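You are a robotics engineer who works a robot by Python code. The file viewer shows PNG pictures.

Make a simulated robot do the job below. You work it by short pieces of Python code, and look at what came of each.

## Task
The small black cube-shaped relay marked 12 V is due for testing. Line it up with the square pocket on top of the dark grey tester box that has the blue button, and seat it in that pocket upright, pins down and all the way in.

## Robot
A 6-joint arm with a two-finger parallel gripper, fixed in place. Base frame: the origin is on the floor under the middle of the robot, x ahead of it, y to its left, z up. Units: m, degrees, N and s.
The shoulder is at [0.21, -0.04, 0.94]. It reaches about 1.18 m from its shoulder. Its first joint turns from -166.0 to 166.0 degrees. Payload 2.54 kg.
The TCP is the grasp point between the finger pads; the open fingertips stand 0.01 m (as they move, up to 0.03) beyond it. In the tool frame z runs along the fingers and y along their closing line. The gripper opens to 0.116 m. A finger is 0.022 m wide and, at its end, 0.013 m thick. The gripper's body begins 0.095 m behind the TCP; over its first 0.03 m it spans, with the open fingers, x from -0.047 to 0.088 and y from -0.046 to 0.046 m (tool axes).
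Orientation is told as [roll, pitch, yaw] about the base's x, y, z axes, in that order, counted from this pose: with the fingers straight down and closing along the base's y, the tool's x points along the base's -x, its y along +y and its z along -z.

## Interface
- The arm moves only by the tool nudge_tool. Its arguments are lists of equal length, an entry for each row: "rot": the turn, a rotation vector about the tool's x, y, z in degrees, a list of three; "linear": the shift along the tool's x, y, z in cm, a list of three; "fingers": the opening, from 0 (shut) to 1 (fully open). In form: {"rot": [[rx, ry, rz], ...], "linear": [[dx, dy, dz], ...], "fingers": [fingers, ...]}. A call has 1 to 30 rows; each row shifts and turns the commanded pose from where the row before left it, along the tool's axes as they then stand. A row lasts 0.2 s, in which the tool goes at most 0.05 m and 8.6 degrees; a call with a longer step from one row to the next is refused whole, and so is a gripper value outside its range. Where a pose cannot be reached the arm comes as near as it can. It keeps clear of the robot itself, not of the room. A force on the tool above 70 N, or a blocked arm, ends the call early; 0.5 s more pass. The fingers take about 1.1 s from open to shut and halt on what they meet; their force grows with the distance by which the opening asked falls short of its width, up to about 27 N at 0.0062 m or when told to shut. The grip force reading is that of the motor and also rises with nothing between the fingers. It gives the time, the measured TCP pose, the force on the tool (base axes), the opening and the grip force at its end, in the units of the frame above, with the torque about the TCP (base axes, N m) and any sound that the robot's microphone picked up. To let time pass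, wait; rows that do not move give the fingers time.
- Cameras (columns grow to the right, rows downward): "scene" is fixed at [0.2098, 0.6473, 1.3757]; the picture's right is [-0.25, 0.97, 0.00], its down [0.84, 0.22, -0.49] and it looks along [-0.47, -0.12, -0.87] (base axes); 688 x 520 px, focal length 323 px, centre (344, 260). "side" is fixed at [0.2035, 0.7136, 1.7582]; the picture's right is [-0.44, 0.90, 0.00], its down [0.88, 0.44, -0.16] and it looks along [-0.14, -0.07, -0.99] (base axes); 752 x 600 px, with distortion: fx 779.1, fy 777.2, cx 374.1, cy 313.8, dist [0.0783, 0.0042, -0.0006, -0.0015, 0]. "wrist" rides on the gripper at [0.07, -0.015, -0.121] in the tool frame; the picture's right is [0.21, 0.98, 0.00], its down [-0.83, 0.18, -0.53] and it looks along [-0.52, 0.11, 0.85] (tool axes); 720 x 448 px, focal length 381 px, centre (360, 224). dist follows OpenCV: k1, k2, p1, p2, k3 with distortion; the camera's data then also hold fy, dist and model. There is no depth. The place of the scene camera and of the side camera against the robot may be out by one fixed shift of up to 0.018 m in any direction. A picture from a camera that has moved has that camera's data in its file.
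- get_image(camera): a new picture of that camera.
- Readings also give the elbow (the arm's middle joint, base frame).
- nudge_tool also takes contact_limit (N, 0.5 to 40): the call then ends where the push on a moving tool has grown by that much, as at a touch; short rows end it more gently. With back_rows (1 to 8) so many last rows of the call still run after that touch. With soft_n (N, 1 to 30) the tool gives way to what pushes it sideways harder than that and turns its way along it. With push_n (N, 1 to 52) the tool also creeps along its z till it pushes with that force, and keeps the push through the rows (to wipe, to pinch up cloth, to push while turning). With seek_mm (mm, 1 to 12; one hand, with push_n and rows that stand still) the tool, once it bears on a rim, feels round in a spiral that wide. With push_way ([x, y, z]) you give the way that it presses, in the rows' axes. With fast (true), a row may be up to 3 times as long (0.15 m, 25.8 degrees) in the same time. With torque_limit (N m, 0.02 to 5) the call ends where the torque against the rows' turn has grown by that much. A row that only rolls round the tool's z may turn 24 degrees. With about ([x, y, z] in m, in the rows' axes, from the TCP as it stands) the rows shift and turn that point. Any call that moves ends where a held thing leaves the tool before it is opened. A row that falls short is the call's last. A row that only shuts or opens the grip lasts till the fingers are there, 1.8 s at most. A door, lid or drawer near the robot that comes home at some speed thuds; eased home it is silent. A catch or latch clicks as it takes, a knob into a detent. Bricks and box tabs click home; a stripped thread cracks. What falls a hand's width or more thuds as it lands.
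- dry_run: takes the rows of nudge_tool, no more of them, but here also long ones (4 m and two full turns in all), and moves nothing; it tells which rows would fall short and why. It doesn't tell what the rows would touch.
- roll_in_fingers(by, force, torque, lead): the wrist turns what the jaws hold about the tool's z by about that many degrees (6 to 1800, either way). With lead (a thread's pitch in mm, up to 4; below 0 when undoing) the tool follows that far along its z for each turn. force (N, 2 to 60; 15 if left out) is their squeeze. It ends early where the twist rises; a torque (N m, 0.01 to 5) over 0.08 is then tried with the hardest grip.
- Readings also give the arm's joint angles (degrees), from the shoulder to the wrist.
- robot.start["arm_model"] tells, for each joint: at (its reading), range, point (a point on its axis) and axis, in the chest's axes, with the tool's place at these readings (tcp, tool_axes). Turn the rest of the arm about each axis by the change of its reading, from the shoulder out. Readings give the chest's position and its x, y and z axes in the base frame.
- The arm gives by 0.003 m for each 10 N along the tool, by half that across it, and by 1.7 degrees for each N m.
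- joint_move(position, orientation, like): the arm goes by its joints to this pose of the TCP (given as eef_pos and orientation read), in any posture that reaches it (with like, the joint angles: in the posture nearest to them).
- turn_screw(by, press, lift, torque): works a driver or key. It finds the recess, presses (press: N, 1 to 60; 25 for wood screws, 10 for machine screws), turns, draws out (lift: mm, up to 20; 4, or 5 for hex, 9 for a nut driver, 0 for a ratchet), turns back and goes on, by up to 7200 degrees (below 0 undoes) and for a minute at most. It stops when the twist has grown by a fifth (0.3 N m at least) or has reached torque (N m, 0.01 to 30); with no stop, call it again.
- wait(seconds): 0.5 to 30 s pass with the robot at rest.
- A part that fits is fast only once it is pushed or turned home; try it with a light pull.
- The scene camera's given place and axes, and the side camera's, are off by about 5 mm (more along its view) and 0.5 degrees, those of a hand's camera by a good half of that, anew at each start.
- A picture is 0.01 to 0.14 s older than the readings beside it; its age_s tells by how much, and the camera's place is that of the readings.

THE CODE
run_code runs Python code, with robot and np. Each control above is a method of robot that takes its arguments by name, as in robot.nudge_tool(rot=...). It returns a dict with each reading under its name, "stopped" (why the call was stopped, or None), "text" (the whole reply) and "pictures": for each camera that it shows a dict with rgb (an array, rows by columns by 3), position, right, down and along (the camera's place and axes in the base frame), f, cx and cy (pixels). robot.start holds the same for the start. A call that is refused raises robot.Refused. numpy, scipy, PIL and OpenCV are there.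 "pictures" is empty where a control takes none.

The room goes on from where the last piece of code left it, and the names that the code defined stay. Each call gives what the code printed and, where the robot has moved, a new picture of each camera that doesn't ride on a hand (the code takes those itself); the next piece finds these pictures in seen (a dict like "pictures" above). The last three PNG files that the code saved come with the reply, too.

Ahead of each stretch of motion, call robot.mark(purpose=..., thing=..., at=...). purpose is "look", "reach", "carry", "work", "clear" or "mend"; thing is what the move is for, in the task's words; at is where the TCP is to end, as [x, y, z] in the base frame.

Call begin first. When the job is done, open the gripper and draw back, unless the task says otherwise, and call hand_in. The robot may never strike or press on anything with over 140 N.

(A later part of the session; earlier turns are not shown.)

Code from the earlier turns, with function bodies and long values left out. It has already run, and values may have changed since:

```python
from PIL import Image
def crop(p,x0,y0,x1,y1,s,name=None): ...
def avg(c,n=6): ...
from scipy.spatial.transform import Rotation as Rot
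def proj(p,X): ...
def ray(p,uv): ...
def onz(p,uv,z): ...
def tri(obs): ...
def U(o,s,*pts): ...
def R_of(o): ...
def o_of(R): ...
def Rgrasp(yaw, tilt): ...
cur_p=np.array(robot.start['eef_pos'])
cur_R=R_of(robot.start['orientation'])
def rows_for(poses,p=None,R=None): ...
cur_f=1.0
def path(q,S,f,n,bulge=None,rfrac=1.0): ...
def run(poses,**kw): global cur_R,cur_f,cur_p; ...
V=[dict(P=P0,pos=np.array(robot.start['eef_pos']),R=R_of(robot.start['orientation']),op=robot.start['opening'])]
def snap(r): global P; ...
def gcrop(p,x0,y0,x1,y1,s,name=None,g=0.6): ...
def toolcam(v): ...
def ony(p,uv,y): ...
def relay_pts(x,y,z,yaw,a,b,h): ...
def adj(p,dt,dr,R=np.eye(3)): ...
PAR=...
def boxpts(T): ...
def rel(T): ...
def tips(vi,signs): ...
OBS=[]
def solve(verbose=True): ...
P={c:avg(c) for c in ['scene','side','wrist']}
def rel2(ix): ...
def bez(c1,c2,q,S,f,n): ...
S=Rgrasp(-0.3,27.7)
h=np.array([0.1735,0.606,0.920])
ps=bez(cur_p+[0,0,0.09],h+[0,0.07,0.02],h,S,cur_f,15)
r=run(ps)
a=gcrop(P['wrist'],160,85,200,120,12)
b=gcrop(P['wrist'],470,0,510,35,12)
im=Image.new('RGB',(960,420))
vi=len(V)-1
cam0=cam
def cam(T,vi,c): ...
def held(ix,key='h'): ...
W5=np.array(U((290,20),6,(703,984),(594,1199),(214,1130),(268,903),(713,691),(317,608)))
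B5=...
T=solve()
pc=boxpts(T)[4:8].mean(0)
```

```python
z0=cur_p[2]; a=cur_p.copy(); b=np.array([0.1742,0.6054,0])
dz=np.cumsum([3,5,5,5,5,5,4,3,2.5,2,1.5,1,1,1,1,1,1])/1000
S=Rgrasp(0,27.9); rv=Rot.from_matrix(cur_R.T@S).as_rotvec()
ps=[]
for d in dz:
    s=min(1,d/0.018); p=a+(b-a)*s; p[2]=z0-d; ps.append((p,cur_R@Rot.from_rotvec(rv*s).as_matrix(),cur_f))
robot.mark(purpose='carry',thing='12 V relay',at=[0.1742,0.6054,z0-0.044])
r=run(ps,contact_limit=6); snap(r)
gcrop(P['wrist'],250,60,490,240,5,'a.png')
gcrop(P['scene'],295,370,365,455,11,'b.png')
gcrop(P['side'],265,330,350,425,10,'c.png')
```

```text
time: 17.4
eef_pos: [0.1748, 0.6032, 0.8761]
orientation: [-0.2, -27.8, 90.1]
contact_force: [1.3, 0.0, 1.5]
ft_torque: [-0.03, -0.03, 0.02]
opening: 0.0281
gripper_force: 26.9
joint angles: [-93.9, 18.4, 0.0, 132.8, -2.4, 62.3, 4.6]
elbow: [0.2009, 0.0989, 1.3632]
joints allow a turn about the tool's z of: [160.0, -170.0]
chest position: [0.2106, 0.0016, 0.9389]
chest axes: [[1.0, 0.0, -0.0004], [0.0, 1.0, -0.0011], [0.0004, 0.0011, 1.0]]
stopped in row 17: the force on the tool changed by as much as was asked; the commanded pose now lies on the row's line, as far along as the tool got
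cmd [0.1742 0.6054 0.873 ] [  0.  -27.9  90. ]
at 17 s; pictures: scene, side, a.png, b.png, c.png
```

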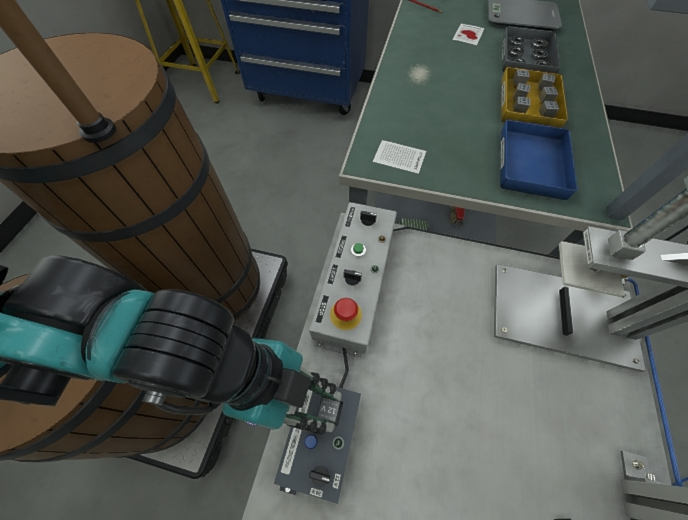

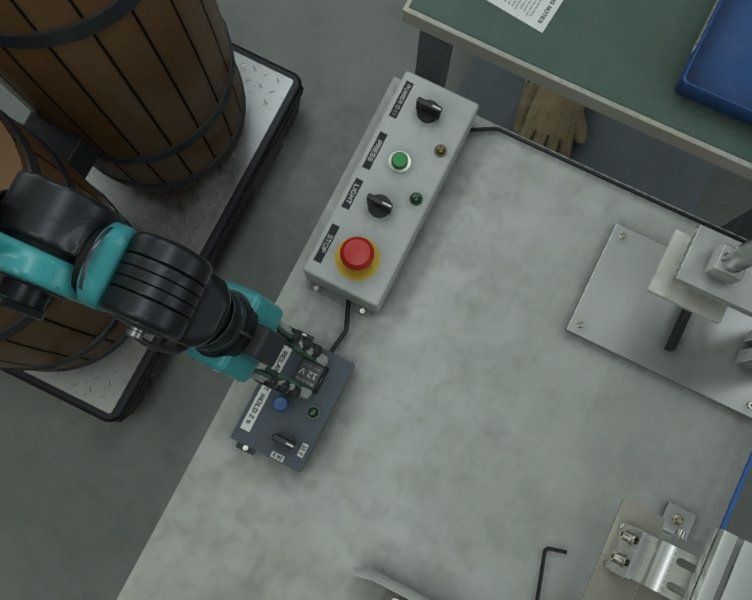

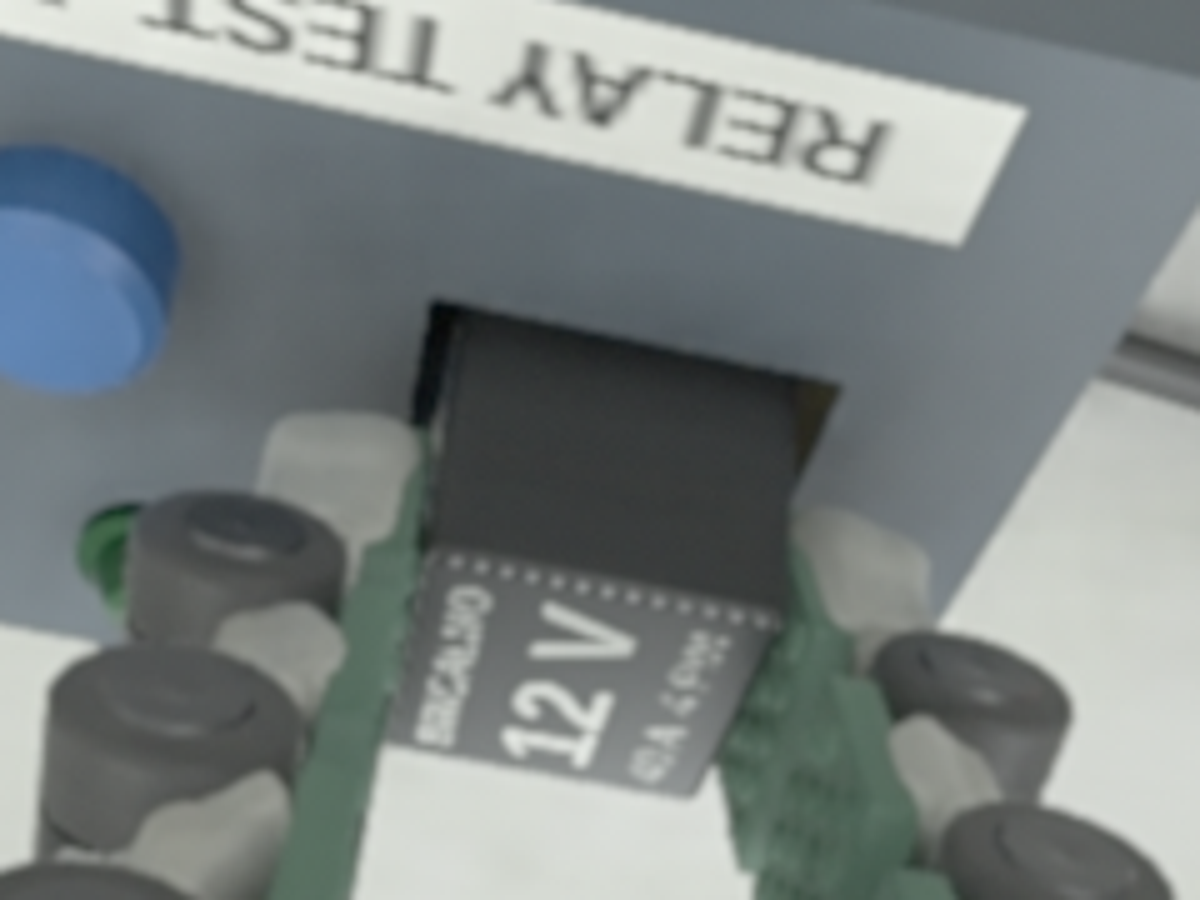

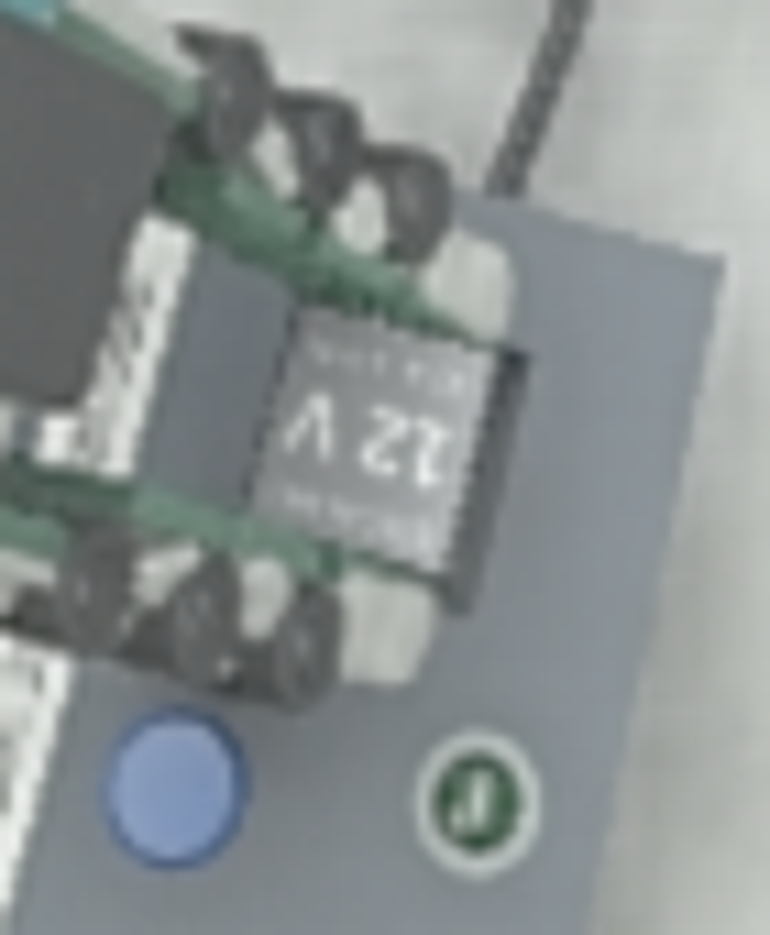

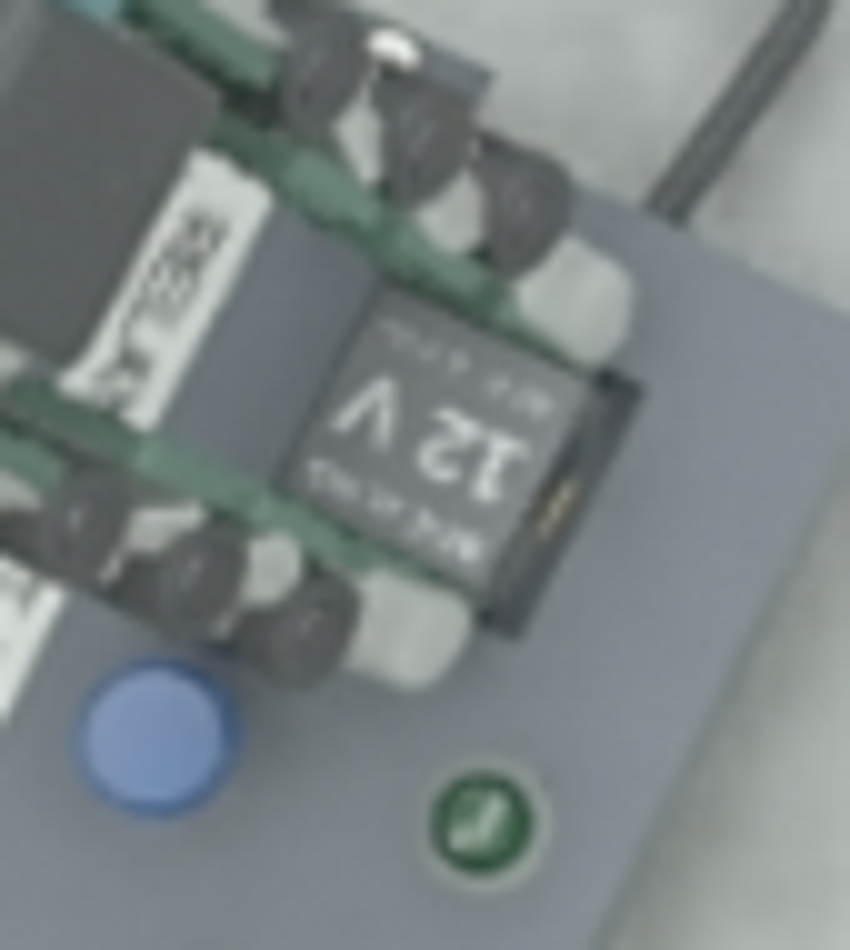

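```python
vi=len(V)-1
PAR['dv%d'%vi]=([0]*6,[0.001]*3+[0.15]*3); PAR['h6']=([0.174,0.613,0.863,0,0,0],[1,1,1,1,1,1])
OBS.append(('held',vi,'wrist',held([0,1,2,3],'h6'),np.array(U((250,60),5,(786,620),(695,799),(378,742),(423,552))),0.4))
OBS.append(('box',vi,'wrist',lambda T:boxpts(T)[[4,7]],np.array(U((250,60),5,(843,383),(431,298))),0.4))
OBS.append(('held',vi,'scene',held([0,1,2,3],'h6'),np.array(U((295,370),11,(299,297),(503,352),(445,583),(236,524))),0.5))
OBS.append(('held',vi,'side',held([0,1,2,3],'h6'),np.array(U((265,330),10,(383,276),(597,383),(484,598),(272,492))),0.5))
T=solve(False); pc=boxpts(T)[4:8].mean(0); print('relay top - pocket rim centre',T['h6'][:3]-pc,T['h6'][3:],T['rs'],T['pk'])
```

```text
relay top - pocket rim centre [ 0.0004 -0.0007  0.0225] [-0.6995 -0.4662 -0.414 ] [0.0274 0.0244] [-0.0351  0.0049  0.0332  0.0134]
at 17 s; pictures: none, as the robot has not moved
```

```python
ps=[(cur_p+[0,0,-0.001*i],cur_R,cur_f) for i in [1.5,3,4,5,6,7]]
robot.mark(purpose='work',thing='12 V relay',at=(cur_p+[0,0,-0.001]).tolist())
r=run(ps,contact_limit=16); snap(r)
gcrop(P['wrist'],250,60,490,240,5,'a.png')
```

```text
time: 19.1
eef_pos: [0.1752, 0.6034, 0.876]
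orientation: [-0.3, -28.1, 89.9]
contact_force: [0.7, 0.5, 2.5]
ft_torque: [0.09, -0.02, -0.04]
opening: 0.0281
gripper_force: 27.1
joint angles: [-93.9, 18.3, 0.0, 133.0, -2.4, 62.0, 4.6]
elbow: [0.2009, 0.0989, 1.3632]
joints allow a turn about the tool's z of: [160.0, -170.0]
chest position: [0.2106, 0.0016, 0.9389]
chest axes: [[1.0, 0.0, -0.0004], [0.0, 1.0, -0.0011], [0.0004, 0.0011, 1.0]]
stopped in row 6: the force on the tool changed by as much as was asked; the commanded pose now lies on the row's line, as far along as the tool got
cmd [0.1748 0.6032 0.8691] [ -0.2 -27.8  90.1]
at 19 s; pictures: scene, side, a.png
```

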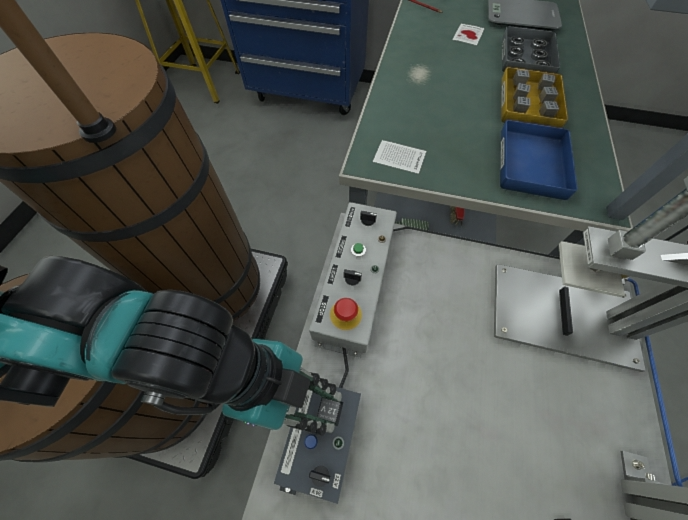

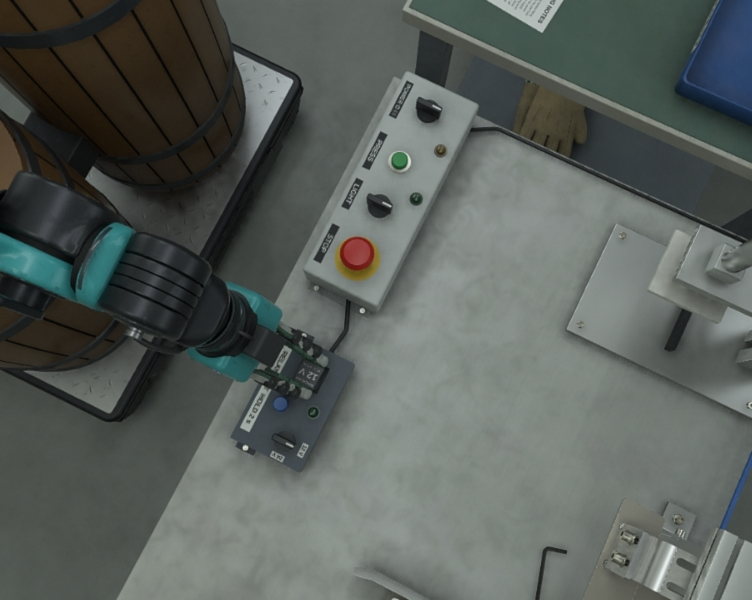

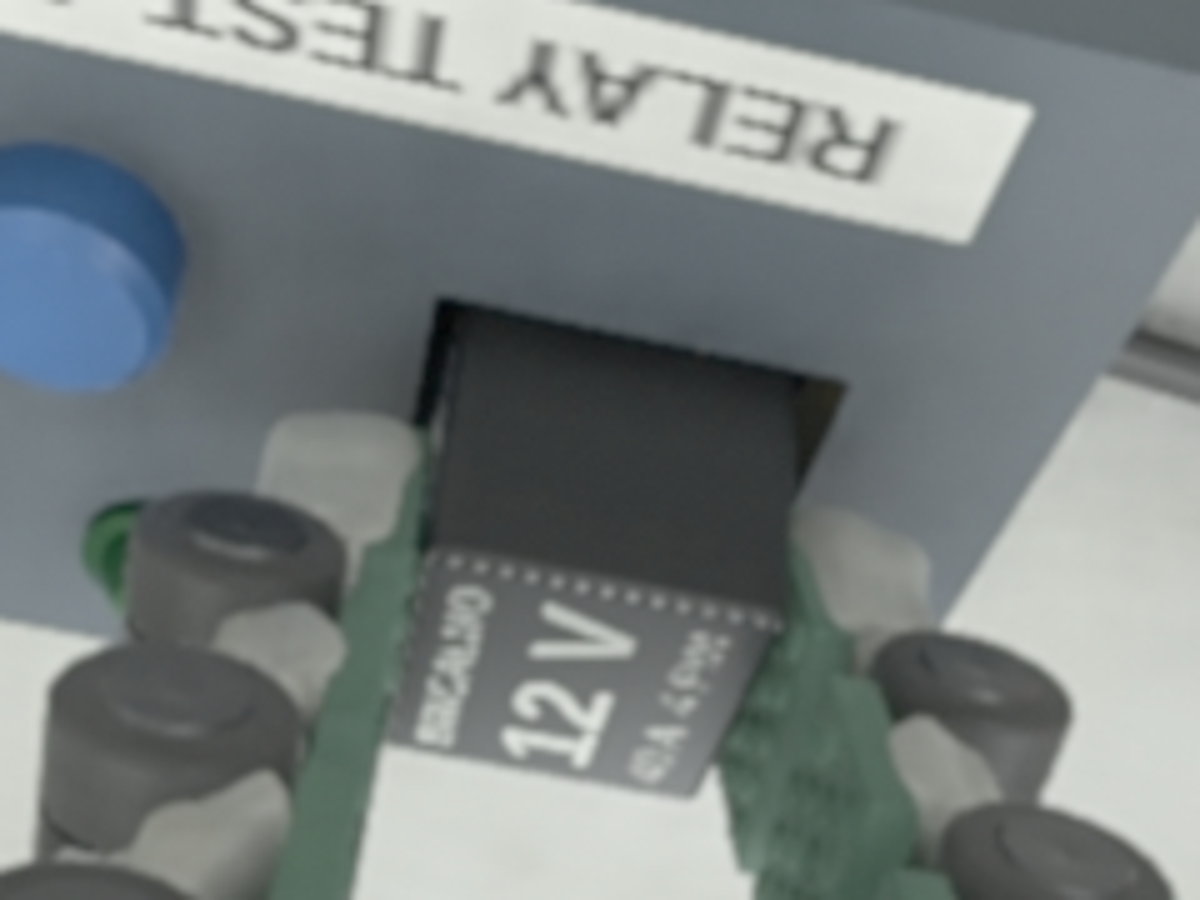

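```python
up=cur_p+np.array([0,-0.035,0.11])
ps=[(cur_p,cur_R,0.34)]
n=9
for i in range(1,n+1):
    s=0.5-0.5*np.cos(np.pi*i/n); ps.append((cur_p+(up-cur_p)*s,cur_R,0.34+max(0,s-0.45)/0.55*0.26))
robot.mark(purpose='clear',thing='12 V relay',at=up.tolist())
r=run(ps); snap(r)
gcrop(P['wrist'],200,0,520,160,4,'a.png')
gcrop(P['scene'],265,370,375,510,7,'b.png')
gcrop(P['side'],220,315,380,485,6,'c.png')
```

```text
time: 22.2
eef_pos: [0.1734, 0.5707, 0.9877]
orientation: [0.3, -27.8, 89.8]
contact_force: [0.4, -0.2, -0.2]
ft_torque: [-0.01, 0.0, 0.0]
opening: 0.0705
gripper_force: 0.0
joint angles: [-94.2, 5.6, 0.0, 116.9, -2.2, 62.2, 4.9]
elbow: [0.2057, 0.0016, 1.384]
joints allow a turn about the tool's z of: [160.0, -170.0]
chest position: [0.2106, 0.0014, 0.9389]
chest axes: [[1.0, 0.0, -0.0004], [0.0, 1.0, -0.0009], [0.0004, 0.0009, 1.0]]
cmd [0.1752 0.5684 0.986 ] [ -0.3 -28.1  89.9]
at 22 s; pictures: scene, side, a.png, b.png, c.png
```

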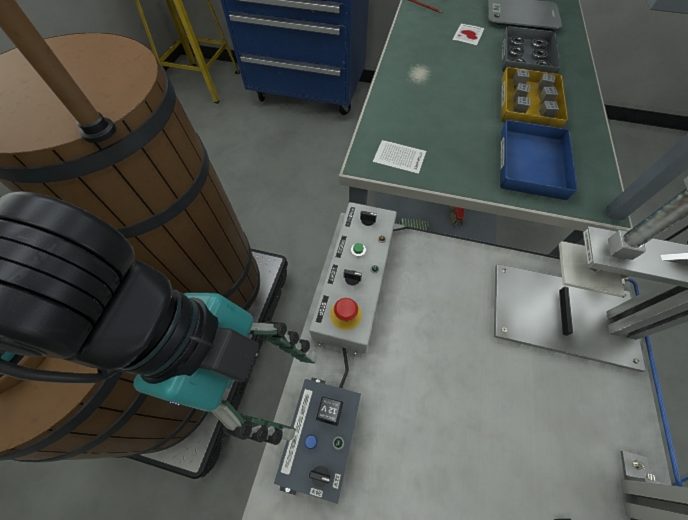

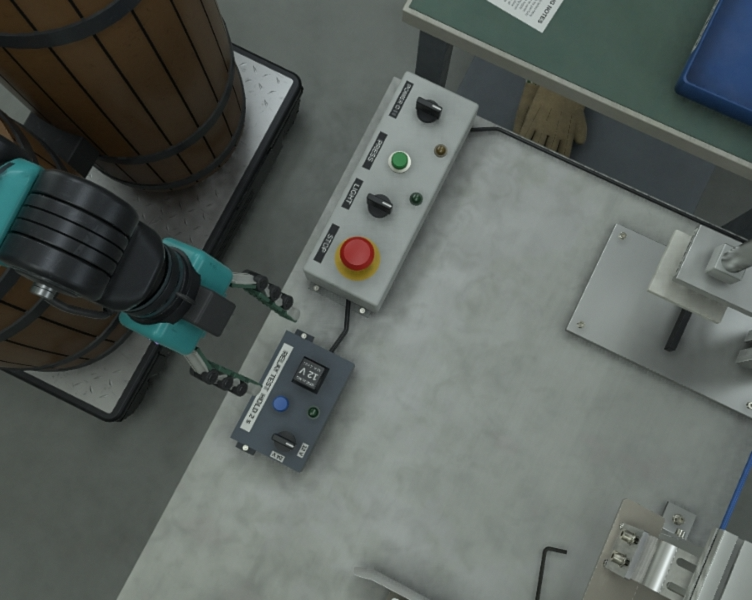

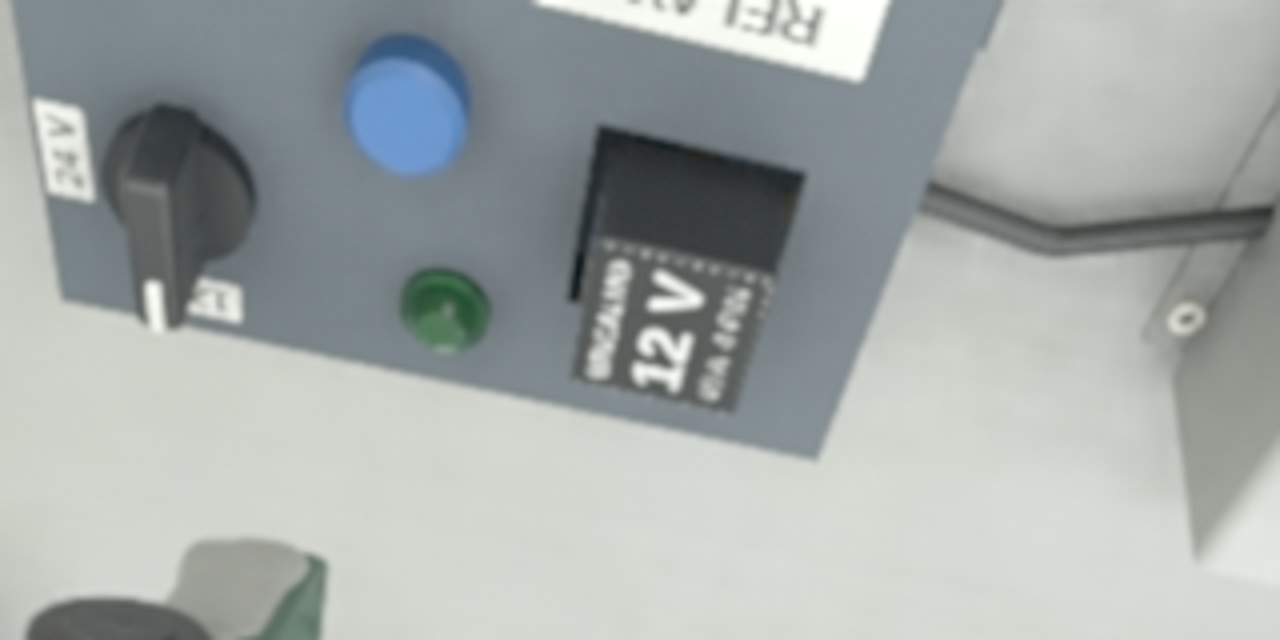

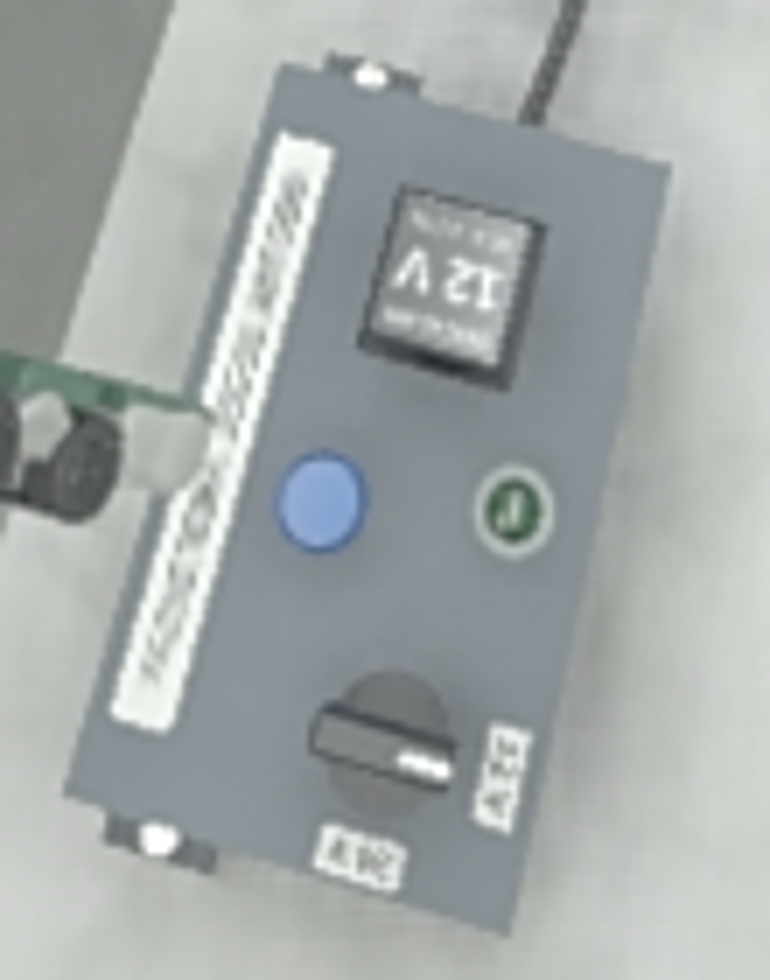

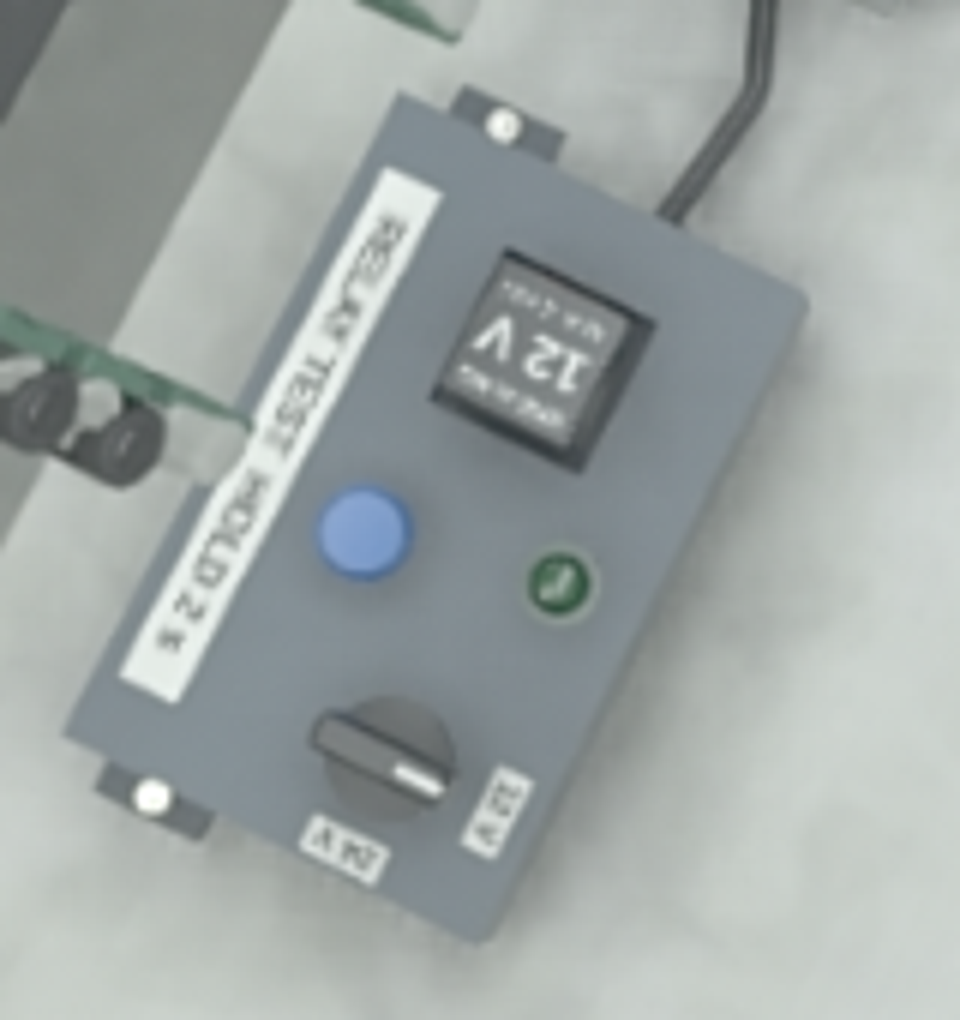

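Request:
hand_in()

```text
Handed in.
```

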